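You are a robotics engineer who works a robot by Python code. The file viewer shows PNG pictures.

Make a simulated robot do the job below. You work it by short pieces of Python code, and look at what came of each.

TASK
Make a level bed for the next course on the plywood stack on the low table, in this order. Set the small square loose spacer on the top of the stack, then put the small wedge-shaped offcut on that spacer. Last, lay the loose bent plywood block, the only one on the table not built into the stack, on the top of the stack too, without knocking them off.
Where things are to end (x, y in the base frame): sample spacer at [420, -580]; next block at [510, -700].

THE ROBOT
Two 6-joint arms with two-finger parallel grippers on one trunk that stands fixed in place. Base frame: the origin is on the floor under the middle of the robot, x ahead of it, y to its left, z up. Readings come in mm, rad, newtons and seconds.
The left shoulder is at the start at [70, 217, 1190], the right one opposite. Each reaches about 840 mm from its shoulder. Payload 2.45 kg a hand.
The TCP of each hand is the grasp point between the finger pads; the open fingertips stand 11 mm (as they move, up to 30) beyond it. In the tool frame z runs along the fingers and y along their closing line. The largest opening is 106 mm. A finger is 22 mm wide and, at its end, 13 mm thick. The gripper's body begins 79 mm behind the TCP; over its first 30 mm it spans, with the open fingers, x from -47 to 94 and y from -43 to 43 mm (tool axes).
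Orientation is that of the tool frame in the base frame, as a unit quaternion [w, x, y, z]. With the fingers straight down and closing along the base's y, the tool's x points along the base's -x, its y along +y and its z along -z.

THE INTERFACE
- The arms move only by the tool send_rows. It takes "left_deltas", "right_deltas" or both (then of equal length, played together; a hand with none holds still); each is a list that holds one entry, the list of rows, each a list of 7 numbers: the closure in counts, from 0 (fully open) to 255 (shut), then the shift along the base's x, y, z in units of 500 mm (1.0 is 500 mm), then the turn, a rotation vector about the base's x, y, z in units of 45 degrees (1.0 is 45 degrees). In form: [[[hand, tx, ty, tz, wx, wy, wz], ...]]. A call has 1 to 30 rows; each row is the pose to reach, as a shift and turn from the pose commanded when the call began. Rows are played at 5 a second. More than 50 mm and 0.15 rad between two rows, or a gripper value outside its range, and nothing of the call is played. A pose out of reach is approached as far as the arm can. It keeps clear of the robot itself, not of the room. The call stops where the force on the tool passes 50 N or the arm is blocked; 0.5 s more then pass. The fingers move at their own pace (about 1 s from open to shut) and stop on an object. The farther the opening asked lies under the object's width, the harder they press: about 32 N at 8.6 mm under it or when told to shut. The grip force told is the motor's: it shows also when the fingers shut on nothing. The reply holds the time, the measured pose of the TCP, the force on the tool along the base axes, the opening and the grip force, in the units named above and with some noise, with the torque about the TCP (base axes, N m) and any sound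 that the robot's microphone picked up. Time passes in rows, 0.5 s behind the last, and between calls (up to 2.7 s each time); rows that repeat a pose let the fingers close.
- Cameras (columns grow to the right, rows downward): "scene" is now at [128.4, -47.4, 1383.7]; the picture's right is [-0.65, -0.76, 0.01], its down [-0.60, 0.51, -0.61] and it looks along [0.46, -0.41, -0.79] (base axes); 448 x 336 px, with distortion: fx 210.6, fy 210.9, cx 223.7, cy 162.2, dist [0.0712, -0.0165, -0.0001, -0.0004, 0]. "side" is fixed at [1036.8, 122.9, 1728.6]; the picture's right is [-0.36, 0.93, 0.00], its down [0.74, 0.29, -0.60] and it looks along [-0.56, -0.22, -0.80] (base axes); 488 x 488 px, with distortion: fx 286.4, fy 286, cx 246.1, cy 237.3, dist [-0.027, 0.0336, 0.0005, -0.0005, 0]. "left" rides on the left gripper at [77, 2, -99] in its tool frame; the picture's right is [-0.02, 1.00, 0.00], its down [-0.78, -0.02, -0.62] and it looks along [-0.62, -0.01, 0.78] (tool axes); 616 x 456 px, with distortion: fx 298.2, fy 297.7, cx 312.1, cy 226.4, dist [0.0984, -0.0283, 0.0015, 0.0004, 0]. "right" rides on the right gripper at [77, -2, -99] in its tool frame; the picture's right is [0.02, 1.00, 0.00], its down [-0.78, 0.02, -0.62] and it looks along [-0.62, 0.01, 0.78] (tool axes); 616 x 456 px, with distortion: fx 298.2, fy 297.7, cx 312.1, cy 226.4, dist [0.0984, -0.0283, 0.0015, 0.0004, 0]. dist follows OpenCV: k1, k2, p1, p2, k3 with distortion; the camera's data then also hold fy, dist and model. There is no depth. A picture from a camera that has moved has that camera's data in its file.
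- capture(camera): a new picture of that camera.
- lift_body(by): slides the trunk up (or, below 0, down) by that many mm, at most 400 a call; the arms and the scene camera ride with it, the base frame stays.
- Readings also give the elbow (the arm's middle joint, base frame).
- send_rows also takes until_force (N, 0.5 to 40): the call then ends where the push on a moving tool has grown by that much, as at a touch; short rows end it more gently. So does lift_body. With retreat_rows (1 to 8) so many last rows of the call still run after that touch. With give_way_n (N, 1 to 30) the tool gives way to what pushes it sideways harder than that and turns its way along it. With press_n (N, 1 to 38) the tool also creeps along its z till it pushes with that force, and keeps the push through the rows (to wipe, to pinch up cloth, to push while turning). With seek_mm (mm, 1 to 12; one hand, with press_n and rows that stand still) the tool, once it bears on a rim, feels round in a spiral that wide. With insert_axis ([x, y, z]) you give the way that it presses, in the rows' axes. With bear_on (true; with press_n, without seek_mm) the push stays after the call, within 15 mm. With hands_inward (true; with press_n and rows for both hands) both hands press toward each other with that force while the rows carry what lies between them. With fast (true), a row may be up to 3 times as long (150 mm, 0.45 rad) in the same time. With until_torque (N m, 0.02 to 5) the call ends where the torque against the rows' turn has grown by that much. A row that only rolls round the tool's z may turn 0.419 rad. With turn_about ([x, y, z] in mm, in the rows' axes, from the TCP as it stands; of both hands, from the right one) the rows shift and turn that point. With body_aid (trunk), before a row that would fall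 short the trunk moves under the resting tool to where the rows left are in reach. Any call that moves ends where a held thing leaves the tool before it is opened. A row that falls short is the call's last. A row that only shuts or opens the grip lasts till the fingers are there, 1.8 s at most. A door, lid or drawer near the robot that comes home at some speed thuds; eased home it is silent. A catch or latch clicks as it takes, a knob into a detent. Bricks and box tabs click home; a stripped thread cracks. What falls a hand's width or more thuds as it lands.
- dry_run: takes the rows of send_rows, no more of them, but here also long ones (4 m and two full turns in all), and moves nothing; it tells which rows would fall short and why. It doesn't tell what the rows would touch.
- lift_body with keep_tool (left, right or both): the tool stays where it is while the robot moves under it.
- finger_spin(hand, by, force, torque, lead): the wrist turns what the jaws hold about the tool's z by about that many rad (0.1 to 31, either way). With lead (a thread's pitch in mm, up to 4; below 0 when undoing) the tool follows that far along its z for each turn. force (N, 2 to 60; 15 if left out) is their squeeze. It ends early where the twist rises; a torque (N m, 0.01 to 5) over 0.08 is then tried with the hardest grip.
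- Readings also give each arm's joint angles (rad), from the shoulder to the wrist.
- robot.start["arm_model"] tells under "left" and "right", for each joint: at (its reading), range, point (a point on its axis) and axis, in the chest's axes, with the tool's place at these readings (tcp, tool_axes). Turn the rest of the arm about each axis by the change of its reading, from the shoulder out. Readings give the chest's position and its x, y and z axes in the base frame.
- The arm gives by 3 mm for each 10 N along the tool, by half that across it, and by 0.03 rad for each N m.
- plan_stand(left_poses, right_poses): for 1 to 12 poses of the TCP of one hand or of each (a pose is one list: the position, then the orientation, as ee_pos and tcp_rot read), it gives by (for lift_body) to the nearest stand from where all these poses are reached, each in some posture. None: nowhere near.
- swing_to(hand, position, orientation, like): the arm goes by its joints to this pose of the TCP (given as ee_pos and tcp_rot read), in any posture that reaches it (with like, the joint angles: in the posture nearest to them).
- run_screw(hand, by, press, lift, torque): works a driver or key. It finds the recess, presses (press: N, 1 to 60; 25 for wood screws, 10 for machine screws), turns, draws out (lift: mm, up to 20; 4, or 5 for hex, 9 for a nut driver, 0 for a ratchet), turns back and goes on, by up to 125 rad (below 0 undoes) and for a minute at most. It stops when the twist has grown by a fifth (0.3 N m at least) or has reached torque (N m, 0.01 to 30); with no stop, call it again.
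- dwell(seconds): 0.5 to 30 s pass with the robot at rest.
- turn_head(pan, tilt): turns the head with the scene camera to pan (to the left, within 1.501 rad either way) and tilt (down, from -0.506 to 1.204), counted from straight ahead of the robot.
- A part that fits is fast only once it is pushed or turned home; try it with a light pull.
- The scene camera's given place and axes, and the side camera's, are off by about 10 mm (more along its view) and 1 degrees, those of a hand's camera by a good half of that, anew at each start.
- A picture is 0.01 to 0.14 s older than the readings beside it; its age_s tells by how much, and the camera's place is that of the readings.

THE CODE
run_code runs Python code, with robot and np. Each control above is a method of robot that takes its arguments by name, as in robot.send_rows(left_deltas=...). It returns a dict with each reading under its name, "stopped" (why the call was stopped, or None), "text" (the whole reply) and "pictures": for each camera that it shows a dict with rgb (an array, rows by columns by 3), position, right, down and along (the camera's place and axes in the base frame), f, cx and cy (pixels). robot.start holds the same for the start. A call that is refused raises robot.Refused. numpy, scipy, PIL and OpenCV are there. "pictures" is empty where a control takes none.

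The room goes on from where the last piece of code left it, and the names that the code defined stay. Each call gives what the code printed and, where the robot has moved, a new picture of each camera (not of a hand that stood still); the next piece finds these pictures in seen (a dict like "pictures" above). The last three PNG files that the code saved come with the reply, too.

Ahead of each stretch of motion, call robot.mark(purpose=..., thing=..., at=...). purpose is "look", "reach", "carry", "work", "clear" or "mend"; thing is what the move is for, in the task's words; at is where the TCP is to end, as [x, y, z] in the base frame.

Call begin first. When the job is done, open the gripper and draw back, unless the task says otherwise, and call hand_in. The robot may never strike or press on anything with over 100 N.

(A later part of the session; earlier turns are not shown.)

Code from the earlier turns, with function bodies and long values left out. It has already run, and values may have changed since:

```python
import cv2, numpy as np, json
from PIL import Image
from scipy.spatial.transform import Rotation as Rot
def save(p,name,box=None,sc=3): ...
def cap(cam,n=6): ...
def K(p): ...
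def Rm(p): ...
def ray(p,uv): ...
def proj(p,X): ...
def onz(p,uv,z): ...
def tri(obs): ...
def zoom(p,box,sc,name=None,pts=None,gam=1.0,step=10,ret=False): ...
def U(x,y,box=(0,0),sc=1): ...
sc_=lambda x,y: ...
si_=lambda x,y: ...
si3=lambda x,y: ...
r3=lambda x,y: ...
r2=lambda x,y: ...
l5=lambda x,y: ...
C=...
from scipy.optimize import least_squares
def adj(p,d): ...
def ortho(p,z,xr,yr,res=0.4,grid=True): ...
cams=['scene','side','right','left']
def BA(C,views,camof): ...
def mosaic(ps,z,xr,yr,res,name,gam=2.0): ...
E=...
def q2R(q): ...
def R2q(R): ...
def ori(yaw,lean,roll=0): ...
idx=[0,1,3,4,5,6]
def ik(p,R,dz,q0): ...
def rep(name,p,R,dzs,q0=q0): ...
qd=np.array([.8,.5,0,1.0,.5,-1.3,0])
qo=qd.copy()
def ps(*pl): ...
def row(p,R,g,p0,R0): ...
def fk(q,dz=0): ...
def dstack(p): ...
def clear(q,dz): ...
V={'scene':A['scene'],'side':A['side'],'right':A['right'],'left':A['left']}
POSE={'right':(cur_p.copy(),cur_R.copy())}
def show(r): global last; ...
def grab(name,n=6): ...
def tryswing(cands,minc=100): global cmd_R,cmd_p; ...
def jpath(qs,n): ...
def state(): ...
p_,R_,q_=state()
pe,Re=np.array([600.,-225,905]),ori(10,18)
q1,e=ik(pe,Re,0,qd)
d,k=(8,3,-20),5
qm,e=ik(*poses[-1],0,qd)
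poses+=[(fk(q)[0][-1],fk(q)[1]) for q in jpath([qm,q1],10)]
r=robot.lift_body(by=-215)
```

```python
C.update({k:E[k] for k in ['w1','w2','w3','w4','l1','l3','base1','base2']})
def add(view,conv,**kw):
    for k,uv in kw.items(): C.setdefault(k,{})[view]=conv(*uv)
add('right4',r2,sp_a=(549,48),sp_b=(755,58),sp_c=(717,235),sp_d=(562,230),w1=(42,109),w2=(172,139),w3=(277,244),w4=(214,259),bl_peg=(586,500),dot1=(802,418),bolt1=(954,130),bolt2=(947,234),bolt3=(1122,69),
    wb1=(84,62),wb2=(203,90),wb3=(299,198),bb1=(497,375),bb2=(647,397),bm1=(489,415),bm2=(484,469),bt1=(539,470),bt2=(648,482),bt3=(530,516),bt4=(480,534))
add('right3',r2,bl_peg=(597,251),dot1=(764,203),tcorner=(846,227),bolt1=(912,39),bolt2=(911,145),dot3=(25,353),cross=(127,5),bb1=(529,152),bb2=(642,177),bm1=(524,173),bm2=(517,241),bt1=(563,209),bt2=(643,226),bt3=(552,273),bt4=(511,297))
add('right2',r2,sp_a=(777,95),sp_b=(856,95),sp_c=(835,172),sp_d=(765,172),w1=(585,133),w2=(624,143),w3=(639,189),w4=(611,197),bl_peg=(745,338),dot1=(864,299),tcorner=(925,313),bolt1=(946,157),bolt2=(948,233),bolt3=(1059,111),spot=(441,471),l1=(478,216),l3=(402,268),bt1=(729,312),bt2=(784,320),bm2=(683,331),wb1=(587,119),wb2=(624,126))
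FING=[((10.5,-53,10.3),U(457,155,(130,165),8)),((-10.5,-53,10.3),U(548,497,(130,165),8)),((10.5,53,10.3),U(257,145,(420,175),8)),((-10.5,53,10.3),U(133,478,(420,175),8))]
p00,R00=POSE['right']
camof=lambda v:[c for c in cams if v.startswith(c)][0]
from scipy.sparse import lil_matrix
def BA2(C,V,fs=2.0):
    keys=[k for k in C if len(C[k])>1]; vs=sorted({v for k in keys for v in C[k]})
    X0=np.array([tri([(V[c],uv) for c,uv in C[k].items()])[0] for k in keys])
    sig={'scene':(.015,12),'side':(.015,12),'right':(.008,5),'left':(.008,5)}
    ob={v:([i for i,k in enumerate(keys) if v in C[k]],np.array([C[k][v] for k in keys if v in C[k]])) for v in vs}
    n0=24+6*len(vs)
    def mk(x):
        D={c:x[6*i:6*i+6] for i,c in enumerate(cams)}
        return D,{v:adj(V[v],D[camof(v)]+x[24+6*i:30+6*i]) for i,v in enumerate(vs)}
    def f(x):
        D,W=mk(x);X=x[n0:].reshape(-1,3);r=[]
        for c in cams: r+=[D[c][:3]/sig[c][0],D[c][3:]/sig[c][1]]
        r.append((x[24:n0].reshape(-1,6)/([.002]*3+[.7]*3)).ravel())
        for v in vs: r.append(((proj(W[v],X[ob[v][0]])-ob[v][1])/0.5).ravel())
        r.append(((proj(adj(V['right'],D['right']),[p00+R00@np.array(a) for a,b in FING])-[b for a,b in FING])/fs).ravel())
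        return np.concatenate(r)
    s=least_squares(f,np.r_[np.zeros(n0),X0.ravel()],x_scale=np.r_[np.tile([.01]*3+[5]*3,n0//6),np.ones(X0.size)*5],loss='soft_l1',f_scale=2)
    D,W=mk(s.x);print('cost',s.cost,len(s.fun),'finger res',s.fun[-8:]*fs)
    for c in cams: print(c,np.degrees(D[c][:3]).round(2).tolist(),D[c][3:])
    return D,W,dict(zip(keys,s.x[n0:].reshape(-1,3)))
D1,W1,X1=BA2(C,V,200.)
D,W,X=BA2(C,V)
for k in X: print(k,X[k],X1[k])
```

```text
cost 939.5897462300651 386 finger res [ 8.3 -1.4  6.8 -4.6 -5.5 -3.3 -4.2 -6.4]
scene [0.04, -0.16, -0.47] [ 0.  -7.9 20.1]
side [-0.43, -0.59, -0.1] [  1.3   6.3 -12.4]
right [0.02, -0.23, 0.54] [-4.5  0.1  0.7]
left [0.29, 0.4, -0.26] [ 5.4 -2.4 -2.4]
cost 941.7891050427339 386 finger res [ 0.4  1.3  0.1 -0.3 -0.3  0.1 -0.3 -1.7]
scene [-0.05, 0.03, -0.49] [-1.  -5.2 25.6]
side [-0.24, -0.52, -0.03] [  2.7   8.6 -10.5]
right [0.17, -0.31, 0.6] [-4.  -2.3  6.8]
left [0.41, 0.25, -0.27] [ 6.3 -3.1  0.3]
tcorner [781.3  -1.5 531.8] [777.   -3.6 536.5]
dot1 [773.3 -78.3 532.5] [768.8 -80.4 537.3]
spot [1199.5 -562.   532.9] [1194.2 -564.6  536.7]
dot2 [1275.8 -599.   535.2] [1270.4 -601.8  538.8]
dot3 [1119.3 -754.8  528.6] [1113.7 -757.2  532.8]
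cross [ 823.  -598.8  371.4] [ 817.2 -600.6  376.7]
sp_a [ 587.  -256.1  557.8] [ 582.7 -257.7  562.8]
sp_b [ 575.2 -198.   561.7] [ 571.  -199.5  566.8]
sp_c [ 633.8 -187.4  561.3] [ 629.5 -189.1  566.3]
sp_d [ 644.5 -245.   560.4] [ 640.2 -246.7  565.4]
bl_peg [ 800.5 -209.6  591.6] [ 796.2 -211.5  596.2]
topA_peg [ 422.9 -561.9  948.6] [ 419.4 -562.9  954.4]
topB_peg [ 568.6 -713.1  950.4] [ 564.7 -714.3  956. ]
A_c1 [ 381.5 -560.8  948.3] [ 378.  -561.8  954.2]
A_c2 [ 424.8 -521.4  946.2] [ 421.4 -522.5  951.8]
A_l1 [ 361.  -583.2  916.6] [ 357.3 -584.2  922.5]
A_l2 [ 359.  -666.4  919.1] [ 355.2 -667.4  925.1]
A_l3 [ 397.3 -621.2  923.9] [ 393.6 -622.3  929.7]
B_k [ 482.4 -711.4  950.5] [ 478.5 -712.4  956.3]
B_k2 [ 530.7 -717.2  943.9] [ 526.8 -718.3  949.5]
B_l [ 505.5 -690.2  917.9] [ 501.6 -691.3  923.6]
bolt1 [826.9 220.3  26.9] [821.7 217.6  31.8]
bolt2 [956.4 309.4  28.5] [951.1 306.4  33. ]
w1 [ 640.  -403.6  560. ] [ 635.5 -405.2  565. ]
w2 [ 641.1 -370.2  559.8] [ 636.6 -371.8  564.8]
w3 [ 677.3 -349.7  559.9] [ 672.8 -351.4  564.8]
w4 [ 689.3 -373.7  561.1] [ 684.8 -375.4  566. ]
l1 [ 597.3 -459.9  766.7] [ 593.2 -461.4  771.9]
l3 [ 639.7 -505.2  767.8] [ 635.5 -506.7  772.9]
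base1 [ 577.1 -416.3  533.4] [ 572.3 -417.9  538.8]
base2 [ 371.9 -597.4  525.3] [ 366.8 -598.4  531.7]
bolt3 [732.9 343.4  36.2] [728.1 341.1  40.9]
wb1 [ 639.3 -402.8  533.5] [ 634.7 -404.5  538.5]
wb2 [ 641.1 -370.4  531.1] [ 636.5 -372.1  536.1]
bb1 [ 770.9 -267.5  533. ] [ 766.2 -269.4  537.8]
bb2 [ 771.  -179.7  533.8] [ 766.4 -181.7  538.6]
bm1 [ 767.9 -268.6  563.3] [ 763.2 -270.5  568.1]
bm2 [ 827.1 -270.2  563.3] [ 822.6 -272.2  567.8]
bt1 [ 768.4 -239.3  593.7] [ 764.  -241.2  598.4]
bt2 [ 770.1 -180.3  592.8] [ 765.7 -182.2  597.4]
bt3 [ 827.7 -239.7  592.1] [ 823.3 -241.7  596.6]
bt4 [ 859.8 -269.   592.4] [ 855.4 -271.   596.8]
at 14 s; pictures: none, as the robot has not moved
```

```python
del C['cross']['right3']
D1,W1,X1=BA2(C,V,200.)
D,W,X=BA2(C,V)
for k in X: print(k,X[k],X1[k],round(float(np.abs([proj(W[v],X[k])[0]-uv for v,uv in C[k].items()]).max()),1))
mosaic([W['right4'],W['right2']],X['sp_b'][2],(540,720),(-420,-160),.4,'a.png')
```

```text
cost 50.71815400714473 384 finger res [ 3.9 -2.6  2.8 -5.3 -7.8 -3.6 -6.5 -6.4]
scene [-0.05, -0.11, -0.38] [-0.9 -6.2 20.7]
side [-0.46, -0.5, -0.1] [  4.1   8.6 -12.4]
right [0.05, -0.24, 0.69] [-3.1  0.2  1.7]
left [0.28, 0.18, -0.41] [ 4.5 -0.1 -5.5]
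cost 52.41254781173399 384 finger res [ 0.4  1.   0.  -0.6 -0.2  0.4 -0.3 -1.4]
scene [-0.13, 0.04, -0.43] [-0.9 -4.  25.8]
side [-0.3, -0.44, -0.07] [  4.3  10.4 -10.7]
right [0.19, -0.29, 0.72] [-3.9 -2.4  6.9]
left [0.37, 0.08, -0.43] [ 4.6 -0.7 -2.7]
tcorner [781.8  -1.5 530.8] [777.9  -2.1 535.3] 0.6
dot1 [773.9 -78.4 531.6] [769.9 -78.9 536.2] 0.6
spot [1200.4 -562.2  532.2] [1195.7 -562.7  535.9] 0.6
dot2 [1276.8 -599.4  534. ] [1272.  -599.9  537.5] 0.3
dot3 [1119.6 -753.6  531.7] [1114.8 -753.8  535.8] 0.2
cross [ 547.4 -312.8  532.9] [ 543.8 -312.8  537.8] 0.1
sp_a [ 587.3 -256.5  557.2] [ 583.6 -256.5  562. ] 1.0
sp_b [ 575.4 -198.3  561. ] [ 571.8 -198.3  565.9] 0.6
sp_c [ 634.1 -187.7  560.7] [ 630.3 -187.8  565.4] 0.6
sp_d [ 644.9 -245.3  559.9] [ 641.1 -245.4  564.6] 0.6
bl_peg [ 801.2 -209.7  591.1] [ 797.3 -210.   595.5] 0.6
topA_peg [ 423.3 -562.1  948.5] [ 420.5 -561.6  953.8] 0.2
topB_peg [ 569.1 -713.2  950.5] [ 566.1 -712.7  955.6] 0.2
A_c1 [ 381.9 -561.   948.2] [ 379.1 -560.4  953.7] 0.3
A_c2 [ 425.2 -521.6  945.9] [ 422.5 -521.2  951.1] 0.5
A_l1 [ 361.4 -583.5  916.4] [ 358.6 -583.   921.9] 0.2
A_l2 [ 359.4 -666.6  919.1] [ 356.5 -666.1  924.6] 0.0
A_l3 [ 397.8 -621.5  923.8] [ 394.9 -621.   929.2] 0.3
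B_k [ 482.8 -711.5  950.6] [ 479.8 -710.9  956. ] 0.6
B_k2 [ 531.2 -717.3  944. ] [ 528.2 -716.7  949.2] 1.3
B_l [ 506.  -690.3  918. ] [ 502.9 -689.8  923.2] 0.5
bolt1 [827.2 219.1  25.6] [822.3 218.   30.3] 0.4
bolt2 [956.6 308.3  27.2] [951.6 307.   31.5] 0.5
w1 [ 640.3 -404.   559.8] [ 636.5 -404.1  564.5] 1.3
w2 [ 641.5 -370.6  559.4] [ 637.7 -370.7  564.1] 0.6
w3 [ 677.7 -350.1  559.5] [ 673.8 -350.2  564.2] 0.7
w4 [ 689.7 -374.1  560.8] [ 685.8 -374.2  565.4] 0.4
l1 [ 597.8 -460.2  766.4] [ 594.4 -460.   771.2] 0.4
l3 [ 640.2 -505.5  767.6] [ 636.7 -505.3  772.4] 0.5
base1 [ 577.4 -416.8  533.1] [ 573.5 -416.7  538.3] 0.3
base2 [ 372.3 -597.8  525.7] [ 368.2 -597.3  531.8] 0.3
bolt3 [733.7 343.7  33. ] [729.2 343.   37.3] 0.1
wb1 [ 639.7 -403.4  533.3] [ 635.8 -403.4  538. ] 0.6
wb2 [ 641.5 -370.9  530.8] [ 637.6 -371.   535.5] 0.1
bb1 [ 773.  -268.1  531.3] [ 768.8 -268.3  535.9] 0.3
bb2 [ 772.3 -179.9  532.5] [ 768.3 -180.2  537.1] 0.3
bm1 [ 769.8 -269.1  561.9] [ 765.7 -269.3  566.5] 0.1
bm2 [ 828.6 -270.5  562.4] [ 824.7 -270.8  566.7] 0.4
bt1 [ 769.6 -239.5  592.9] [ 765.7 -239.7  597.3] 0.3
bt2 [ 771.  -180.3  591.9] [ 767.2 -180.6  596.3] 0.1
bt3 [ 829.7 -239.8  591. ] [ 825.8 -240.1  595.3] 0.3
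bt4 [ 862.3 -269.3  591.3] [ 858.4 -269.6  595.4] 0.8
at 14 s; pictures: a.png
```

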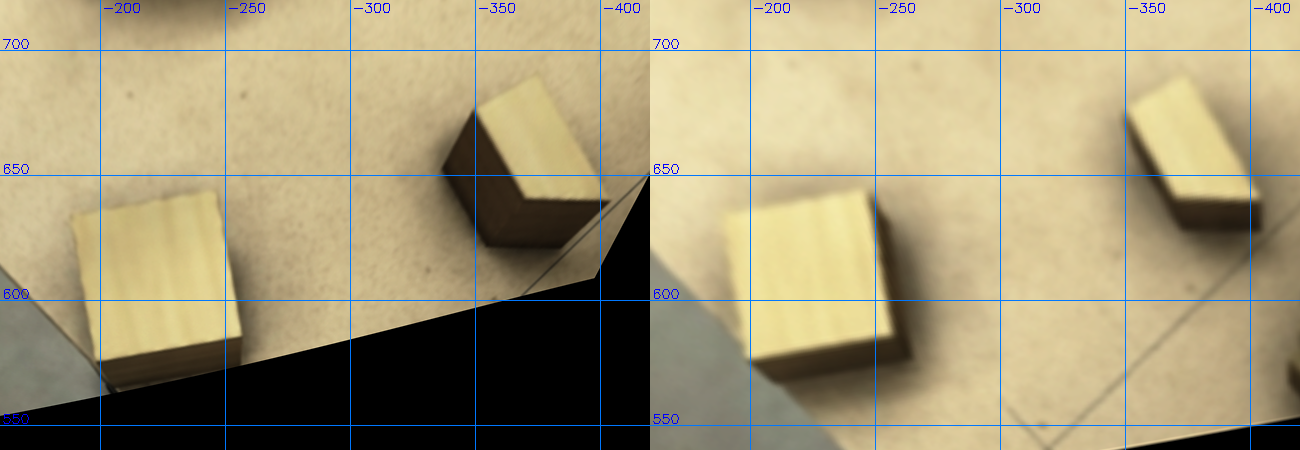

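```python
BOX=[((-200,162),(668,1060),(530,670)),((-200,146),(715,1010),(530,770)),((-200,60),(683,1010),(530,922)),((-230,-22),(665,955),(530,950))]
from scipy.spatial.transform import Slerp
from scipy.interpolate import PchipInterpolator
def path(wps,step=35,rstep=0.11,ease=True):
    # wps: list of (p,R,g); smooth path through them
    P=np.array([w[0] for w in wps],float);Rs=Rot.from_matrix([w[1] for w in wps]);G=[w[2] for w in wps]
    L=[max(np.linalg.norm(P[i+1]-P[i])/step,(Rs[i+1]*Rs[i].inv()).magnitude()/rstep,.3) for i in range(len(P)-1)]
    s=np.r_[0,np.cumsum(L)];n=int(np.ceil(s[-1]))+(1 if ease else 0)
    w=np.ones(n)
    if ease and n>2: w[0]=.6;w[-1]=.5
    t=np.clip(np.cumsum(w)/w.sum()*s[-1],0,s[-1])
    Pi=PchipInterpolator(s,P)(t);Ri=Slerp(s,Rs)(t).as_matrix();Gi=np.interp(t,s,G)
    return list(zip(Pi,Ri,Gi))
def check(ps_,dz,q):
    for p,R,g in ps_:
        q,e=ik(p,R,dz,q);print(p,'e%.1f'%e,q[idx].round(2).tolist(),clear(q,dz).round())
    return q
p_,R_,q_=state()
Rg=ori(10.5,-10);pg=np.array([612.8,-221.5,565])
app=path([(p_,R_,0),(pg+[-3,0,45],ori(10.5,-6),45),(pg,Rg,45)],step=22,rstep=.09)
q=check(app,-215,q_)
print()
car=path([(pg+[0,0,435],Rg,255),([540,-400,1015],ori(-18,-10),255),([425,-575,1020],ori(-48,-10),255)])
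q=check(car,185,q)
rep('w',[662,-375,567],ori(-150,-10),[-215],qo)
rep('wp',[425,-577,1050],ori(-48,-10),[185],qd)
rep('wp',[425,-577,1050],ori(-48,-7),[185],qd)
print(robot.dry_run(right_deltas=[[row(a,b,g,p_,R_) for a,b,g in app]])['text'])
```

```text
[ 596.8 -227.9  681. ] e0.0 [0.53, 0.11, 1.65, 0.18, -1.88, -0.14] [318. 231. 168. 181.]
[ 600.5 -225.6  667.4] e0.0 [0.58, 0.08, 1.53, 0.13, -1.91, -0.16] [319. 232. 170. 178.]
[ 603.8 -223.6  652.1] e0.0 [0.63, 0.06, 1.4, 0.08, -1.92, -0.17] [320. 229. 173. 175.]
[ 606.7 -222.3  635.3] e0.0 [0.69, 0.04, 1.26, 0.05, -1.92, -0.18] [319. 228. 175. 171.]
[ 609.  -221.6  617.6] e0.0 [0.76, 0.03, 1.09, 0.01, -1.9, -0.19] [318. 227. 177. 168.]
[ 610.8 -221.5  598.4] e0.0 [0.81, 0.02, 0.94, -0.0, -1.86, -0.19] [315. 224. 178. 164.]
[ 612.3 -221.5  576.5] e0.0 [0.85, 0.02, 0.8, -0.01, -1.79, -0.19] [311. 216. 178. 160.]
[ 612.8 -221.5  565. ] e0.0 [0.88, 0.01, 0.71, -0.02, -1.75, -0.19] [309. 213. 178. 160.]

[ 606.7 -240.7 1002. ] e0.0 [0.82, 0.06, 0.92, 0.02, -1.9, -0.17] [390. 372. 268. 293.]
[ 595.8 -272.3 1005.3] e0.0 [0.78, 0.13, 0.99, 0.08, -1.94, -0.12] [372. 353. 237. 276.]
[ 583.9 -303.5 1008.3] e0.0 [0.74, 0.21, 1.05, 0.15, -1.97, -0.06] [356. 336. 208. 260.]
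[ 571.1 -334.2 1010.9] e0.0 [0.71, 0.29, 1.1, 0.23, -1.98, 0.0] [343. 318. 179. 247.]
[ 557.4 -364.3 1013.1] e0.0 [0.67, 0.37, 1.13, 0.32, -1.99, 0.07] [333. 302. 153. 236.]
[ 543.1 -393.9 1014.7] e0.0 [0.63, 0.46, 1.16, 0.41, -1.99, 0.13] [327. 289. 129. 227.]
[ 527.9 -423.  1016. ] e0.0 [0.59, 0.54, 1.17, 0.5, -1.98, 0.19] [324. 280. 110. 214.]
[ 511.5 -451.7 1017.1] e0.0 [0.55, 0.63, 1.18, 0.59, -1.96, 0.26] [324. 274.  98. 202.]
[ 494.  -479.9 1018.1] e0.0 [0.5, 0.72, 1.18, 0.69, -1.93, 0.32] [327. 272.  96. 192.]
[ 475.5 -507.7 1019. ] e0.0 [0.45, 0.81, 1.18, 0.79, -1.89, 0.37] [332. 275.  81. 186.]
[ 456.  -535.  1019.6] e0.0 [0.39, 0.9, 1.16, 0.9, -1.84, 0.42] [341. 279.  70. 183.]
[ 435.5 -561.8 1020. ] e0.0 [0.32, 0.99, 1.14, 1.0, -1.79, 0.46] [352. 283.  70. 183.]
[ 425. -575. 1020.] e0.0 [0.29, 1.03, 1.13, 1.06, -1.76, 0.48] [359. 284.  70. 182.]
w -215 err 0.0 q [0.91, 0.33, 0.59, 0.33, -1.4, 2.34] elb [ 321.1 -305.3  825.2] wr [ 629.4 -393.9  780.7]
wp 185 err 0.0 q [0.3, 1.08, 1.16, 1.11, -1.81, 0.5] elb [ 155.5 -471.4 1252.1] wr [ 450.2 -605.  1263.7]
wp 185 err 0.0 q [0.21, 1.14, 1.24, 1.17, -1.73, 0.55] elb [ 141.1 -479.  1261.4] wr [ 442.7 -596.6 1265.3]
every row is in reach
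at 14 s; pictures: scene, side
```

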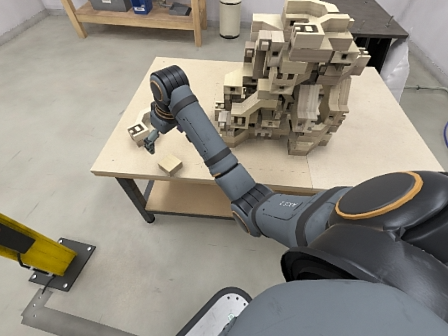

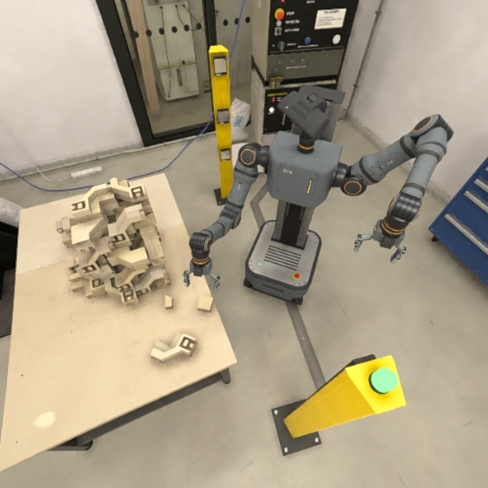

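```python
def go(ps_,base=None,**kw):
    p_,R_,q_=state()
    if base is not None: p_,R_=base
    r=robot.send_rows(right_deltas=[[row(a,b,g,p_,R_) for a,b,g in ps_]],**kw);show(r)
    known=('time_s','left','right_','chest','head','trunk','right joints')
    print([l for l in r['text'].split('\n') if not l.startswith(known)])
    a,b,_=state();print('  err',a-ps_[-1][0],np.degrees(Rot.from_matrix(b@ps_[-1][1].T).as_rotvec()))
    return r
def dry(ps_):
    p_,R_,q_=state();t=robot.dry_run(right_deltas=[[row(a,b,g,p_,R_) for a,b,g in ps_]])['text'];print(len(ps_),t);return t.startswith('every')
Rg=ori(10.5,-9)
app=path([(p_,R_,0),(pg+[-3,0,45],ori(10.5,-6),45),(pg,Rg,45)],step=22,rstep=.09)
robot.mark(purpose='reach',thing='small square loose spacer',at=pg.tolist())
r=go(app)
grab('right5')
w=adj(V['right5'],D['right'])
zoom(w,(0,0,616,456),2,'a.png',proj(w,[X[k] for k in ['sp_a','sp_b','sp_c','sp_d','w1','w2','w3','w4','bb1','bb2']]))
```

```text
stop None t 15.6
  right_ee_pos [611.6, -221.4, 565.7]
  right_tcp_rot [-0.079, -0.091, 0.993, -0.007]
  right_wrist_force [-0.1, -0.6, 0.1]
  right_moment [0.01, 0.01, 0.02]
  right_finger_gap 88.6
  right_gripper_force 0.0
  right_joint angles [0.846, 0.014, 0.0, 0.77, -0.012, -1.761, -0.188]
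  chest position [11.9, 7.8, 976.1]
[]
  err [-1.2  0.1  0.7] [ 0.   0.1 -0. ]
at 16 s; pictures: scene, right, side, a.png
```

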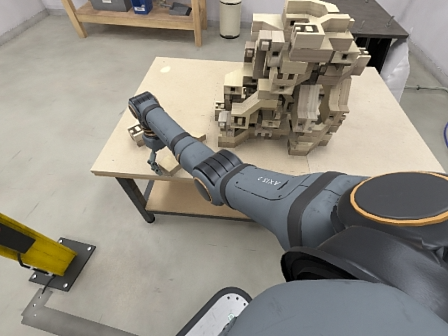

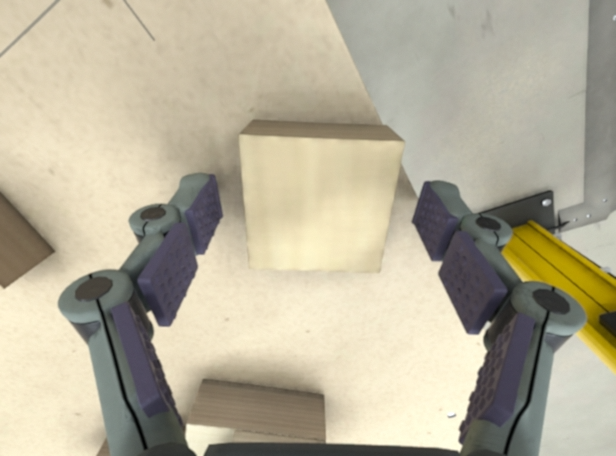

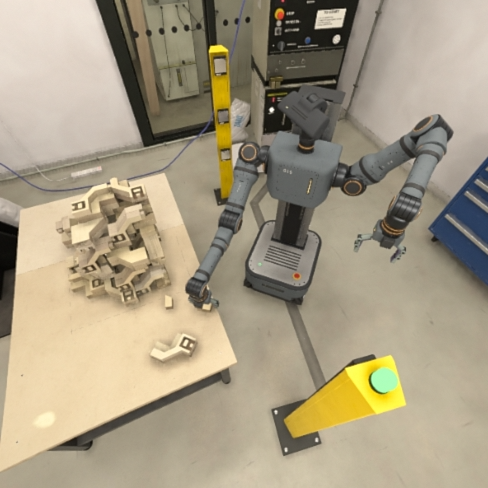

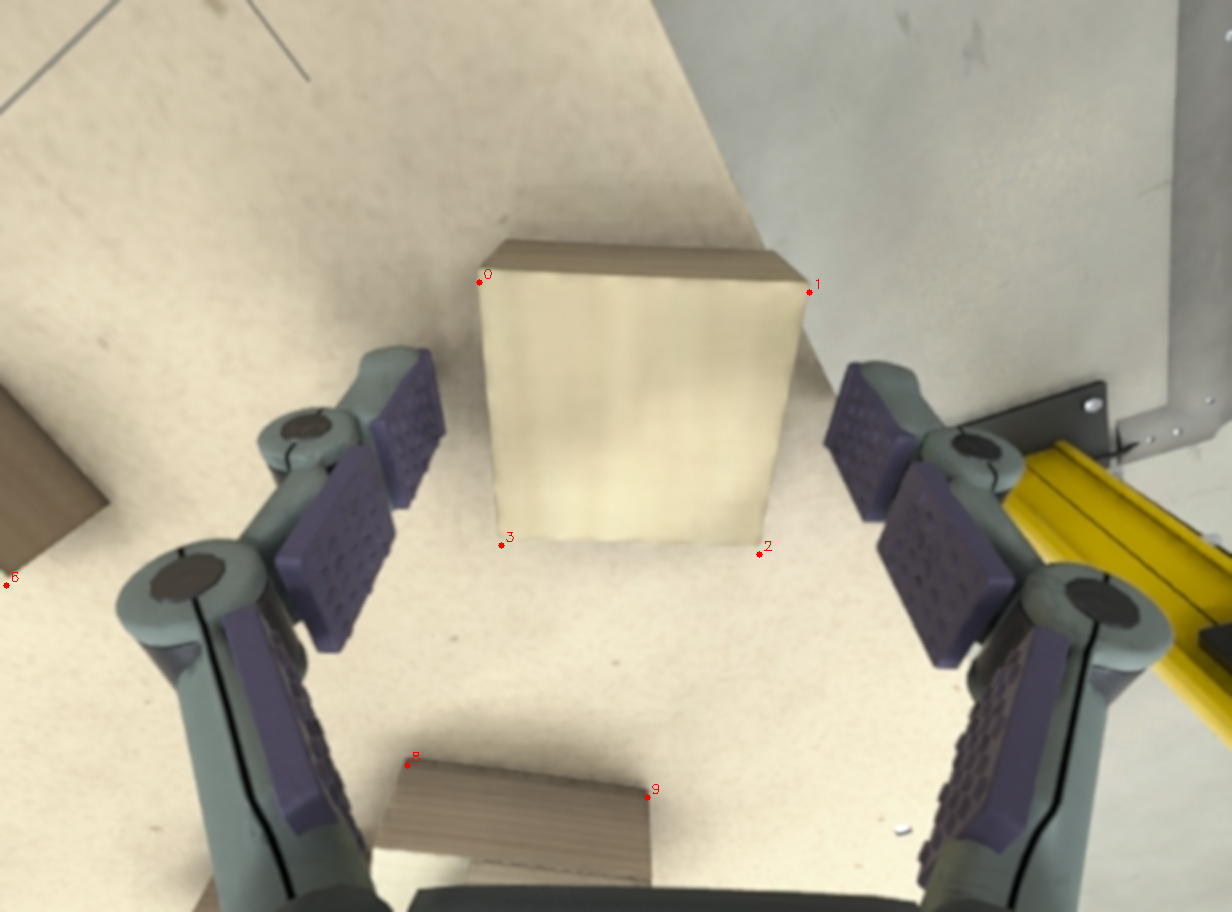

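```python
p_,R_,q_=state()
r=go([(p_,R_,150)])
grab('right6');gp_sp=state()[:2]
if 50<r['right_finger_gap']<64 and abs(r['right_wrist_force'][2])<15:
    robot.mark(purpose='carry',thing='small square loose spacer',at=[424,-578,982])
    p_,R_,q_=state()
    r=go([(p_+[0,0,z],R_,150) for z in [8,22,35]])
```

```text
stop None t 17.5
  right_ee_pos [613.0, -219.6, 563.6]
  right_tcp_rot [-0.078, -0.088, 0.993, -0.006]
  right_wrist_force [-0.7, -0.8, 0.2]
  right_moment [-0.05, 0.02, 0.01]
  right_finger_gap 59.8
  right_gripper_force 31.4
  right_joint angles [0.846, 0.016, 0.0, 0.77, -0.009, -1.759, -0.183]
  chest position [11.8, 7.8, 976.1]
[]
  err [ 1.4  1.8 -2.1] [ 0.1 -0.1 -0.3]
stop None t 18.6
  right_ee_pos [613.0, -218.9, 598.5]
  right_tcp_rot [-0.077, -0.088, 0.993, -0.006]
  right_wrist_force [0.0, -0.2, -1.6]
  right_moment [-0.03, 0.0, -0.01]
  right_finger_gap 59.8
  right_gripper_force 32.0
  right_joint angles [0.841, 0.016, 0.0, 0.885, -0.007, -1.868, -0.183]
  chest position [11.9, 7.9, 976.0]
[]
  err [ 0.   0.7 -0.1] [ 0.  -0.1  0. ]
at 19 s; pictures: scene, right, side
```

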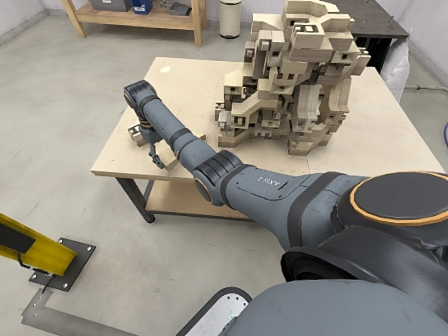

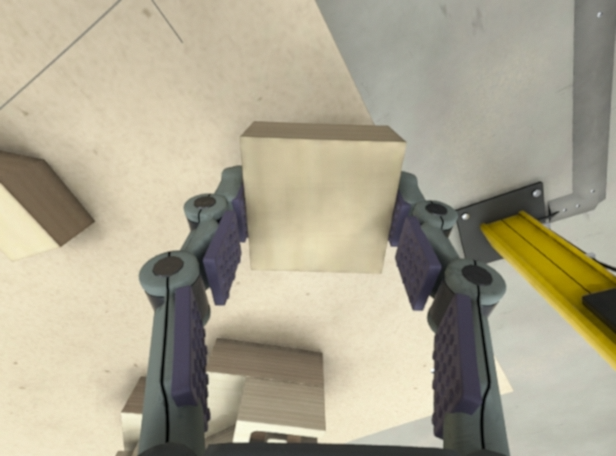

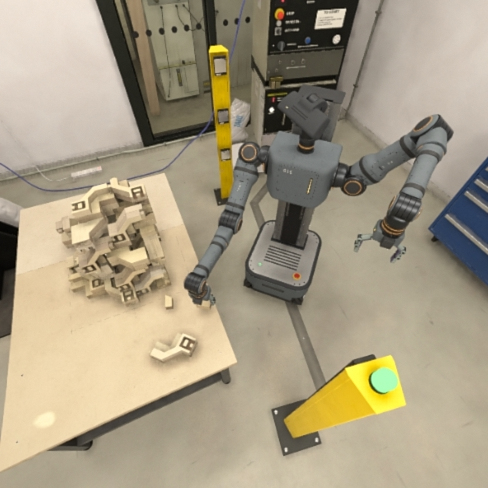

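```python
grab('right7')
robot.mark(purpose='carry',thing='small square loose spacer',at=[424,-578,982])
r=robot.lift_body(by=400);show(r)
grab('right8')
p_,R_,q_=state()
Rp=Rot.from_euler('z',-58.5,degrees=True).as_matrix()@gp_sp[1]
car=path([(p_,R_,150),([548,-400,1008],Rot.from_euler('z',-28,degrees=True).as_matrix()@gp_sp[1],150),([425,-577,1014],Rp,150)])
if dry(car):
    r=go(car);grab('right9');V['scene9']=cap('scene');V['side9']=cap('side')
    save(V['right9'],'a.png',None,2);save(V['right8'],'b.png',None,2);save(V['right7'],'c.png',None,2)
```

```text
stop None t 24.0
  right_ee_pos [612.3, -219.2, 998.6]
  right_tcp_rot [-0.079, -0.089, 0.993, -0.006]
  right_wrist_force [1.3, 0.8, 0.0]
  right_moment [0.0, 0.0, 0.01]
  right_finger_gap 59.8
  right_gripper_force 31.9
  right_joint angles [0.819, 0.021, 0.0, 0.925, -0.007, -1.887, -0.188]
  chest position [16.0, 11.0, 1373.7]
13 every row is in reach
stop None t 27.9
  right_ee_pos [424.6, -576.7, 1015.5]
  right_tcp_rot [-0.073, 0.41, 0.909, 0.03]
  right_wrist_force [-0.3, -0.1, -0.8]
  right_moment [-0.06, 0.02, -0.01]
  right_finger_gap 59.8
  right_gripper_force 31.7
  right_joint angles [0.262, 1.042, 0.0, 1.138, 1.066, -1.733, 0.489]
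  chest position [14.8, 9.4, 1373.6]
[]
  err [-0.4  0.3  1.5] [-0.2  0.4 -0.2]
at 28 s; pictures: scene, right, left, side, a.png, b.png, c.png
```

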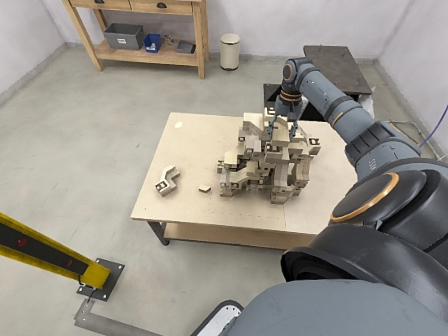

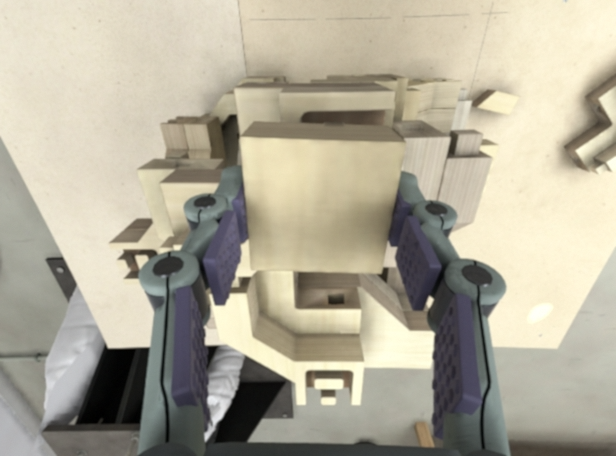

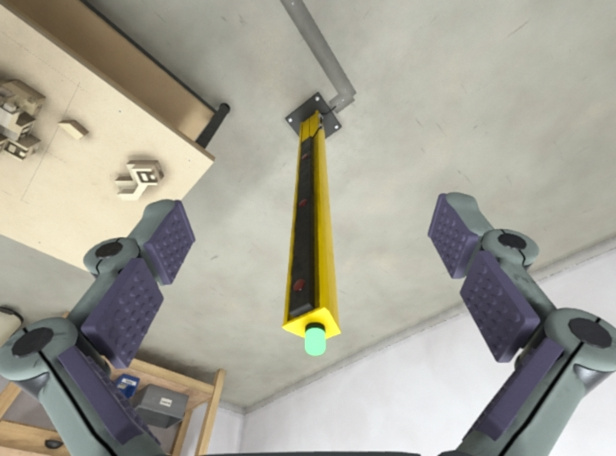

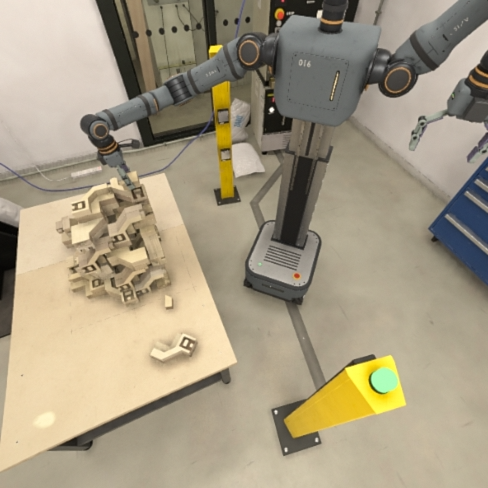

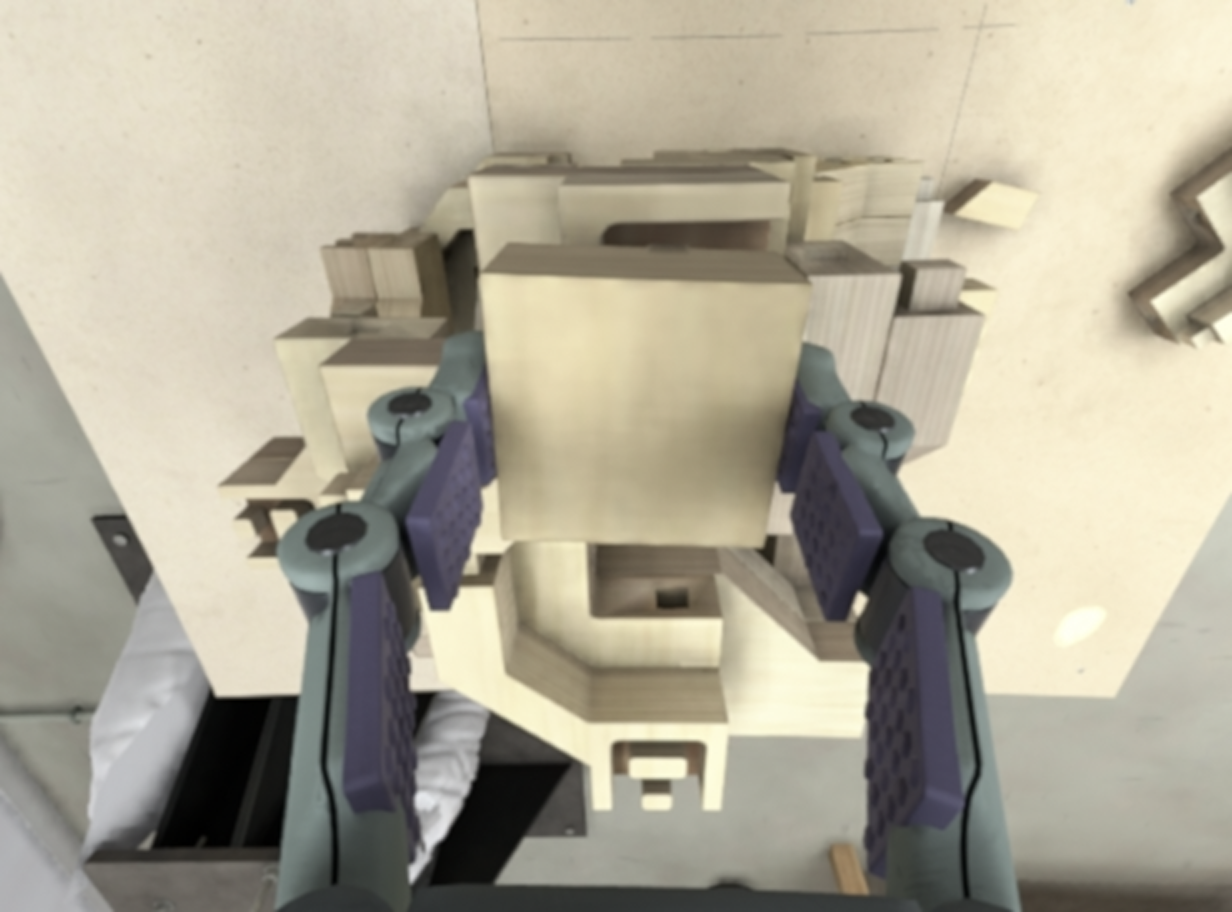

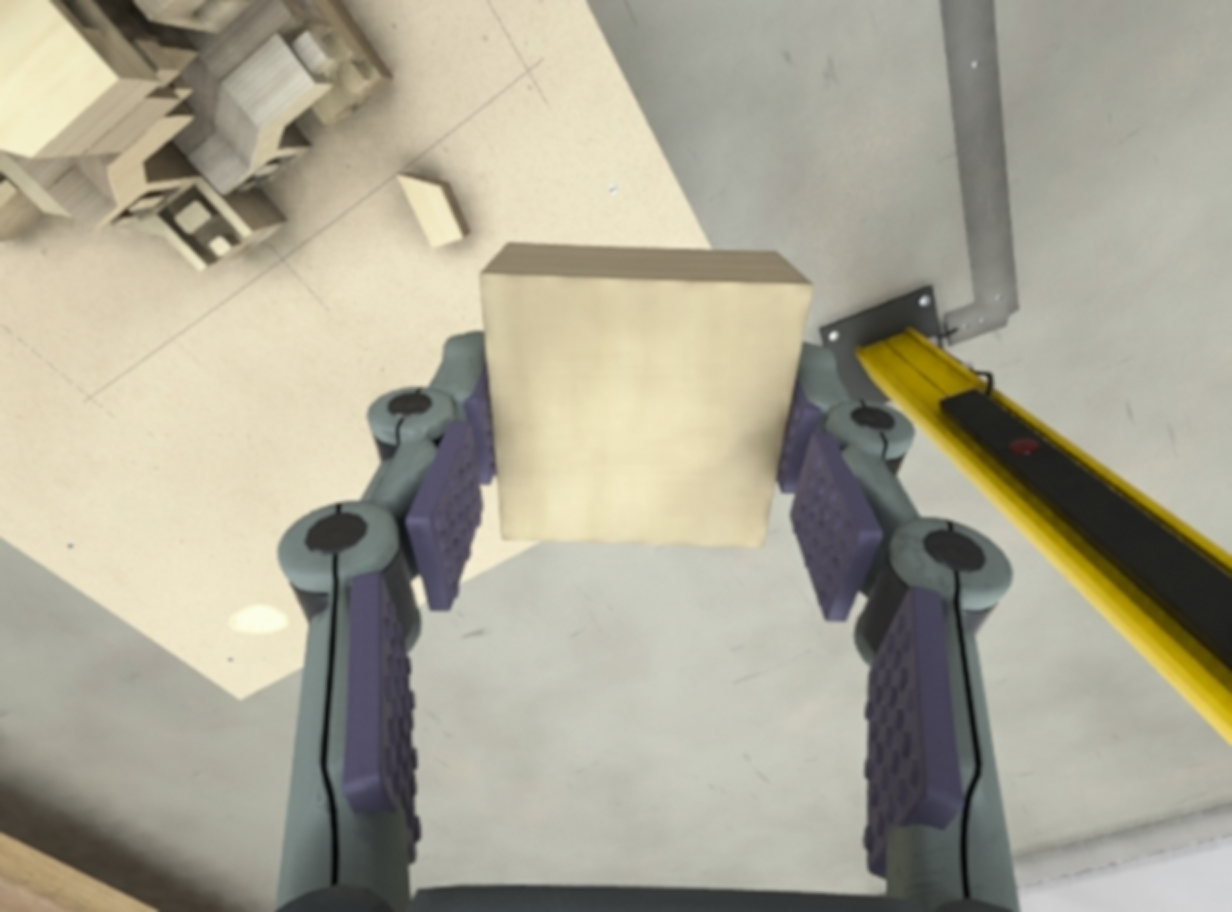

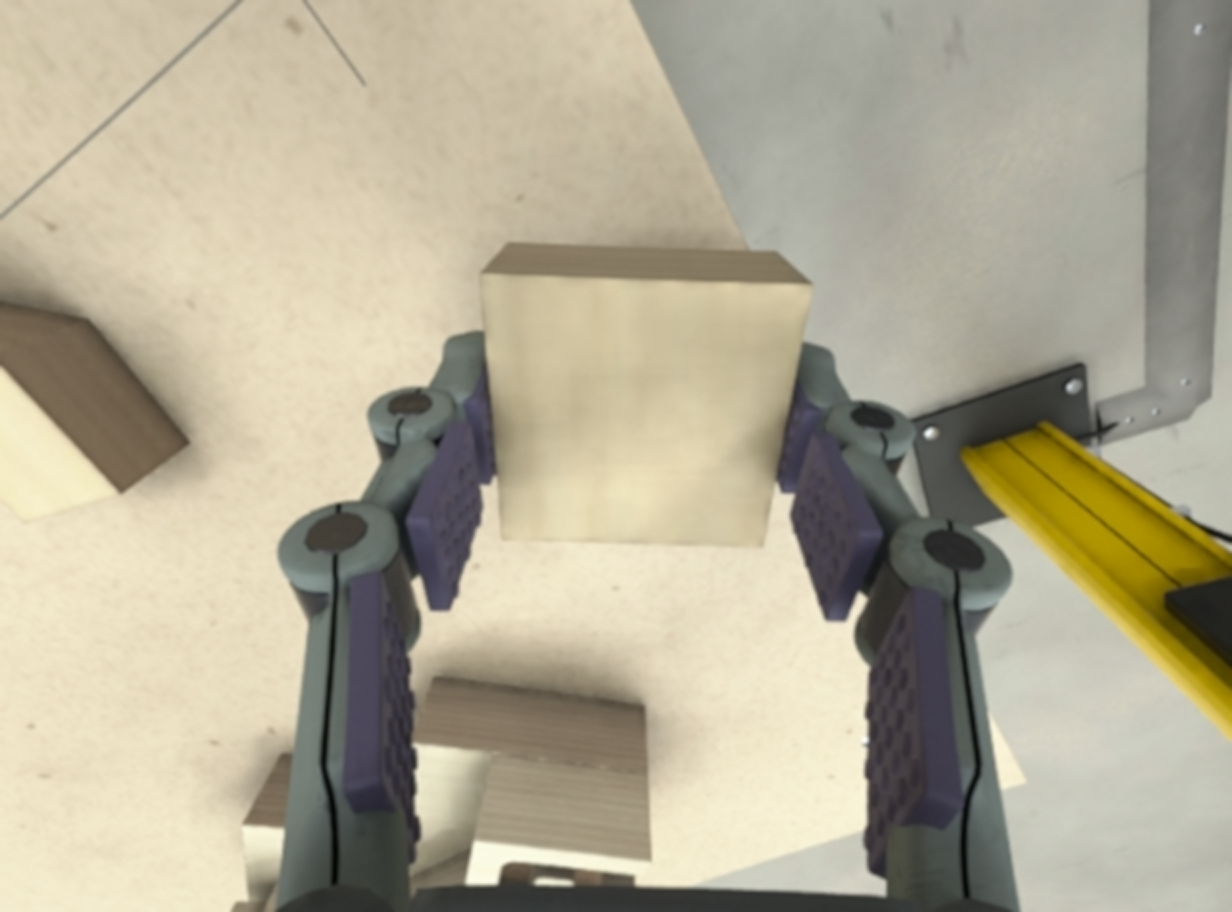

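```python
add('right5',r2,sp_a=(479,267),sp_b=(808,282),sp_c=(761,545),sp_d=(499,538),wb3=(110,503),w3=(9,576),bb1=(408,758),bb2=(649,790),dot1=(903,829),bolt3=(1093,405),spb_a=(506,239),spb_b=(773,251))
add('right7',r2,wb2=(89,318),wb3=(190,442),w3=(121,492),w4=(25,520),bb1=(433,677),bb2=(645,705),bt1=(471,841),bt2=(651,860),bolt1=(931,433),bolt3=(1074,386),tcorner=(1026,782))
add('right8',r2,w1=(396,174),w2=(441,183),w3=(464,236),w4=(432,247),cross=(528,70),spot=(258,620),dot2=(230,659),dot3=(70,545),bolt1=(833,336),bolt3=(924,300),base1=(390,77),l1=(119,77),l3=(31,157))
add('right9',r2,A_c1=(558,183),A_c2=(789,182),A_l1=(469,176),A_l2=(276,337),topB_peg=(658,767),B_k=(505,672),B_k2=(587,722),B_l=(591,616),spot=(1081,625),dot2=(1081,671),cross=(982,26),w1=(953,212),w2=(991,181),w3=(1038,194),w4=(1019,229))
del C['B_k']['side'],C['B_k2']['side']
D,W,X=BA2(C,V)
for k in X: print(k,X[k],round(float(np.abs([proj(W[v],X[k])[0]-uv for v,uv in C[k].items()]).max()),1))
p_,R_,q_=state()
spT=[gp_sp[1].T@(X[k]-POSE['right5'][0]) for k in ['sp_a','sp_b','sp_c','sp_d']]
spW=np.array([p_+R_@a for a in spT]);print(spW,spW.mean(0))
def poly(im,pts,xr,yr,res,col=(255,0,0)):
    pp=np.array([[(yr[1]-p[1])/res,(xr[1]-p[0])/res] for p in pts]).round().astype(np.int32)
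    cv2.polylines(im,[pp],True,col,1); return im
xr,yr,res=(330,640),(-800,-490),.5
ims=[poly(ortho(W[v],X['A_c1'][2],xr,yr,res),spW,xr,yr,res) for v in ['right','right9']]
Image.fromarray(np.hstack(ims)).save('a.png')
```

```text
cost 122.99428704062213 504 finger res [ 2.1  1.4  1.4 -0.7 -2.2  0.7 -1.9 -1.5]
scene [0.09, -0.01, -0.29] [ 1.  -7.6 23.4]
side [-0.31, -0.46, -0.04] [ 4.   7.7 -8.7]
right [0.03, -0.27, 0.74] [-3.8 -2.   5.2]
left [0.25, 0.14, -0.37] [ 4.1 -1.6 -3.2]
tcorner [778.3  -2.7 532. ] 0.7
dot1 [771.  -79.  531.1] 0.6
spot [1196.6 -562.1  533.5] 0.9
dot2 [1273.9 -601.   532.7] 0.4
dot3 [1116.5 -754.   531.4] 0.2
cross [ 545.3 -314.2  533.8] 0.5
sp_a [ 583.6 -257.2  559.3] 1.2
sp_b [ 572.9 -199.1  561.3] 0.6
sp_c [ 630.8 -188.3  561.8] 0.7
sp_d [ 641.7 -246.5  561.4] 0.6
bl_peg [ 798.2 -210.5  591.2] 0.6
topA_peg [ 421.4 -562.2  951.1] 0.4
topB_peg [ 567.  -712.6  951.9] 0.6
A_c1 [ 379.9 -560.8  951.4] 0.4
A_c2 [ 422.4 -520.7  951. ] 0.4
A_l1 [ 359.2 -582.2  921.3] 0.4
A_l2 [ 350.3 -641.7  958.4] 4.8
A_l3 [ 395.3 -620.5  928.1] 0.3
B_k [ 482.  -713.8  950.3] 0.5
B_k2 [ 532.8 -722.   941.8] 1.1
B_l [ 504.4 -690.   921.1] 0.8
bolt1 [823.2 218.4  23.7] 0.4
bolt2 [952.7 307.8  24.5] 0.5
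w1 [ 637.4 -404.6  560.6] 1.1
w2 [ 638.2 -371.   560.6] 1.0
w3 [ 674.7 -350.7  560. ] 0.9
w4 [ 687.6 -375.   561.4] 0.7
l1 [ 595.  -460.4  768.1] 0.5
l3 [ 638.8 -506.2  767.7] 0.6
base1 [ 574.5 -418.1  534.7] 0.4
base2 [ 369.3 -598.7  528.3] 0.4
bolt3 [730.5 345.2  28.2] 0.3
wb1 [ 636.9 -404.1  533.9] 0.7
wb2 [ 638.9 -371.8  530.5] 0.4
wb3 [ 674.4 -350.1  531.7] 0.4
bb1 [ 770.4 -269.2  531.1] 0.8
bb2 [ 769.5 -180.3  532.1] 0.5
bm1 [ 767.2 -269.8  561.7] 0.1
bm2 [ 826.  -271.2  562.1] 0.4
bt1 [ 767.2 -240.3  592.5] 0.4
bt2 [ 768.8 -180.6  591.3] 0.3
bt3 [ 827.3 -240.5  590.5] 0.3
bt4 [ 860.  -270.   590.7] 0.8
[[ 379.4 -571.4 1009.4]
 [ 423.5 -532.1 1010.9]
 [ 462.8 -575.9 1011.4]
 [ 418.8 -615.5 1011.4]] [ 421.1 -573.7 1010.8]
at 28 s; pictures: a.png
```

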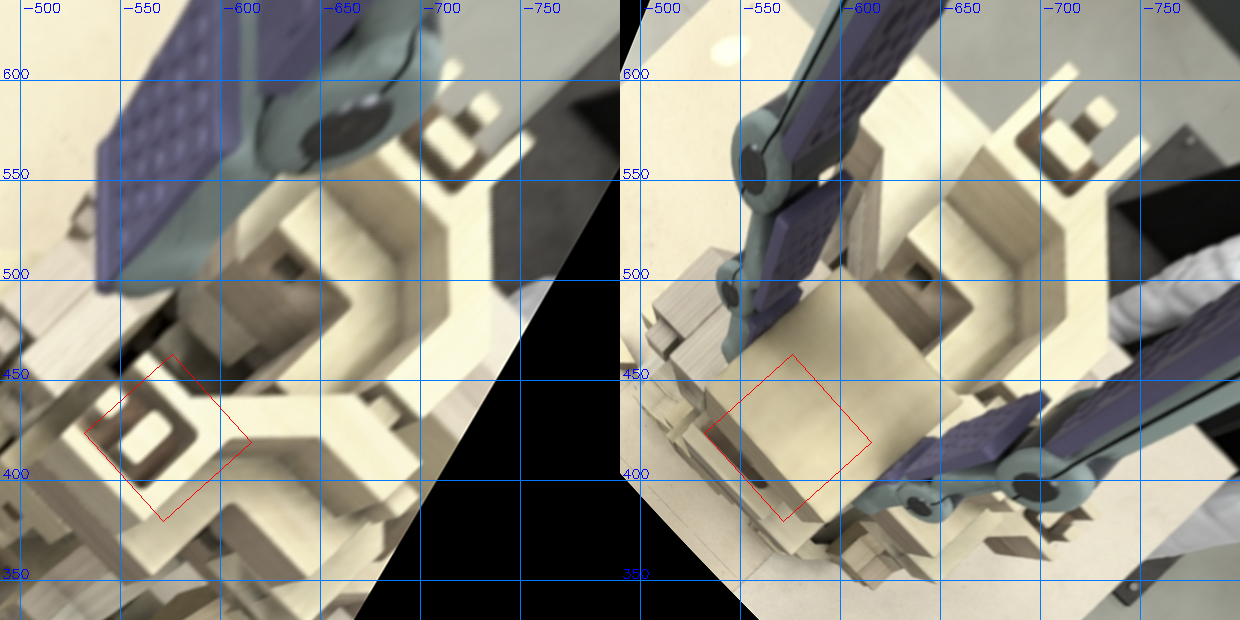

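```python
del C['A_l2']['right9']
p_,R_,q_=state()
dxy=np.array([420.5,-579,0])-np.r_[spW.mean(0)[:2],0]
pe=p_+dxy
zs=[1011,1006,1001,996,992]+list(np.arange(989.5,978,-1.5))
ps_=[(np.r_[(p_+dxy*min(1,(i+1)/4))[:2],z],Rp,150) for i,z in enumerate(zs)]
robot.mark(purpose='carry',thing='small square loose spacer',at=[float(pe[0]),float(pe[1]),984])
r=go(ps_,until_force=4)
```

```text
stop stopped in row 12 (right hand): the force on the tool changed by as much as was asked; the commanded pose now lies on the row's line, as far along as the tool got t 30.8
  right_ee_pos [424.2, -581.9, 985.5]
  right_tcp_rot [-0.071, 0.409, 0.909, 0.034]
  right_wrist_force [-0.6, 0.0, 0.7]
  right_moment [0.02, -0.02, 0.0]
  right_finger_gap 59.8
  right_gripper_force 32.2
  right_joint angles [0.288, 0.983, 0.0, 1.045, 1.002, -1.686, 0.426]
  chest position [14.6, 9.4, 1373.5]
["stopped in row 12 (right hand): the force on the tool changed by as much as was asked; the commanded pose now lies on the row's line, as far along as the tool got"]
  err [0.2 0.1 6.5] [ 0.1 -0.  -0.1]
at 31 s; pictures: scene, right, side
```

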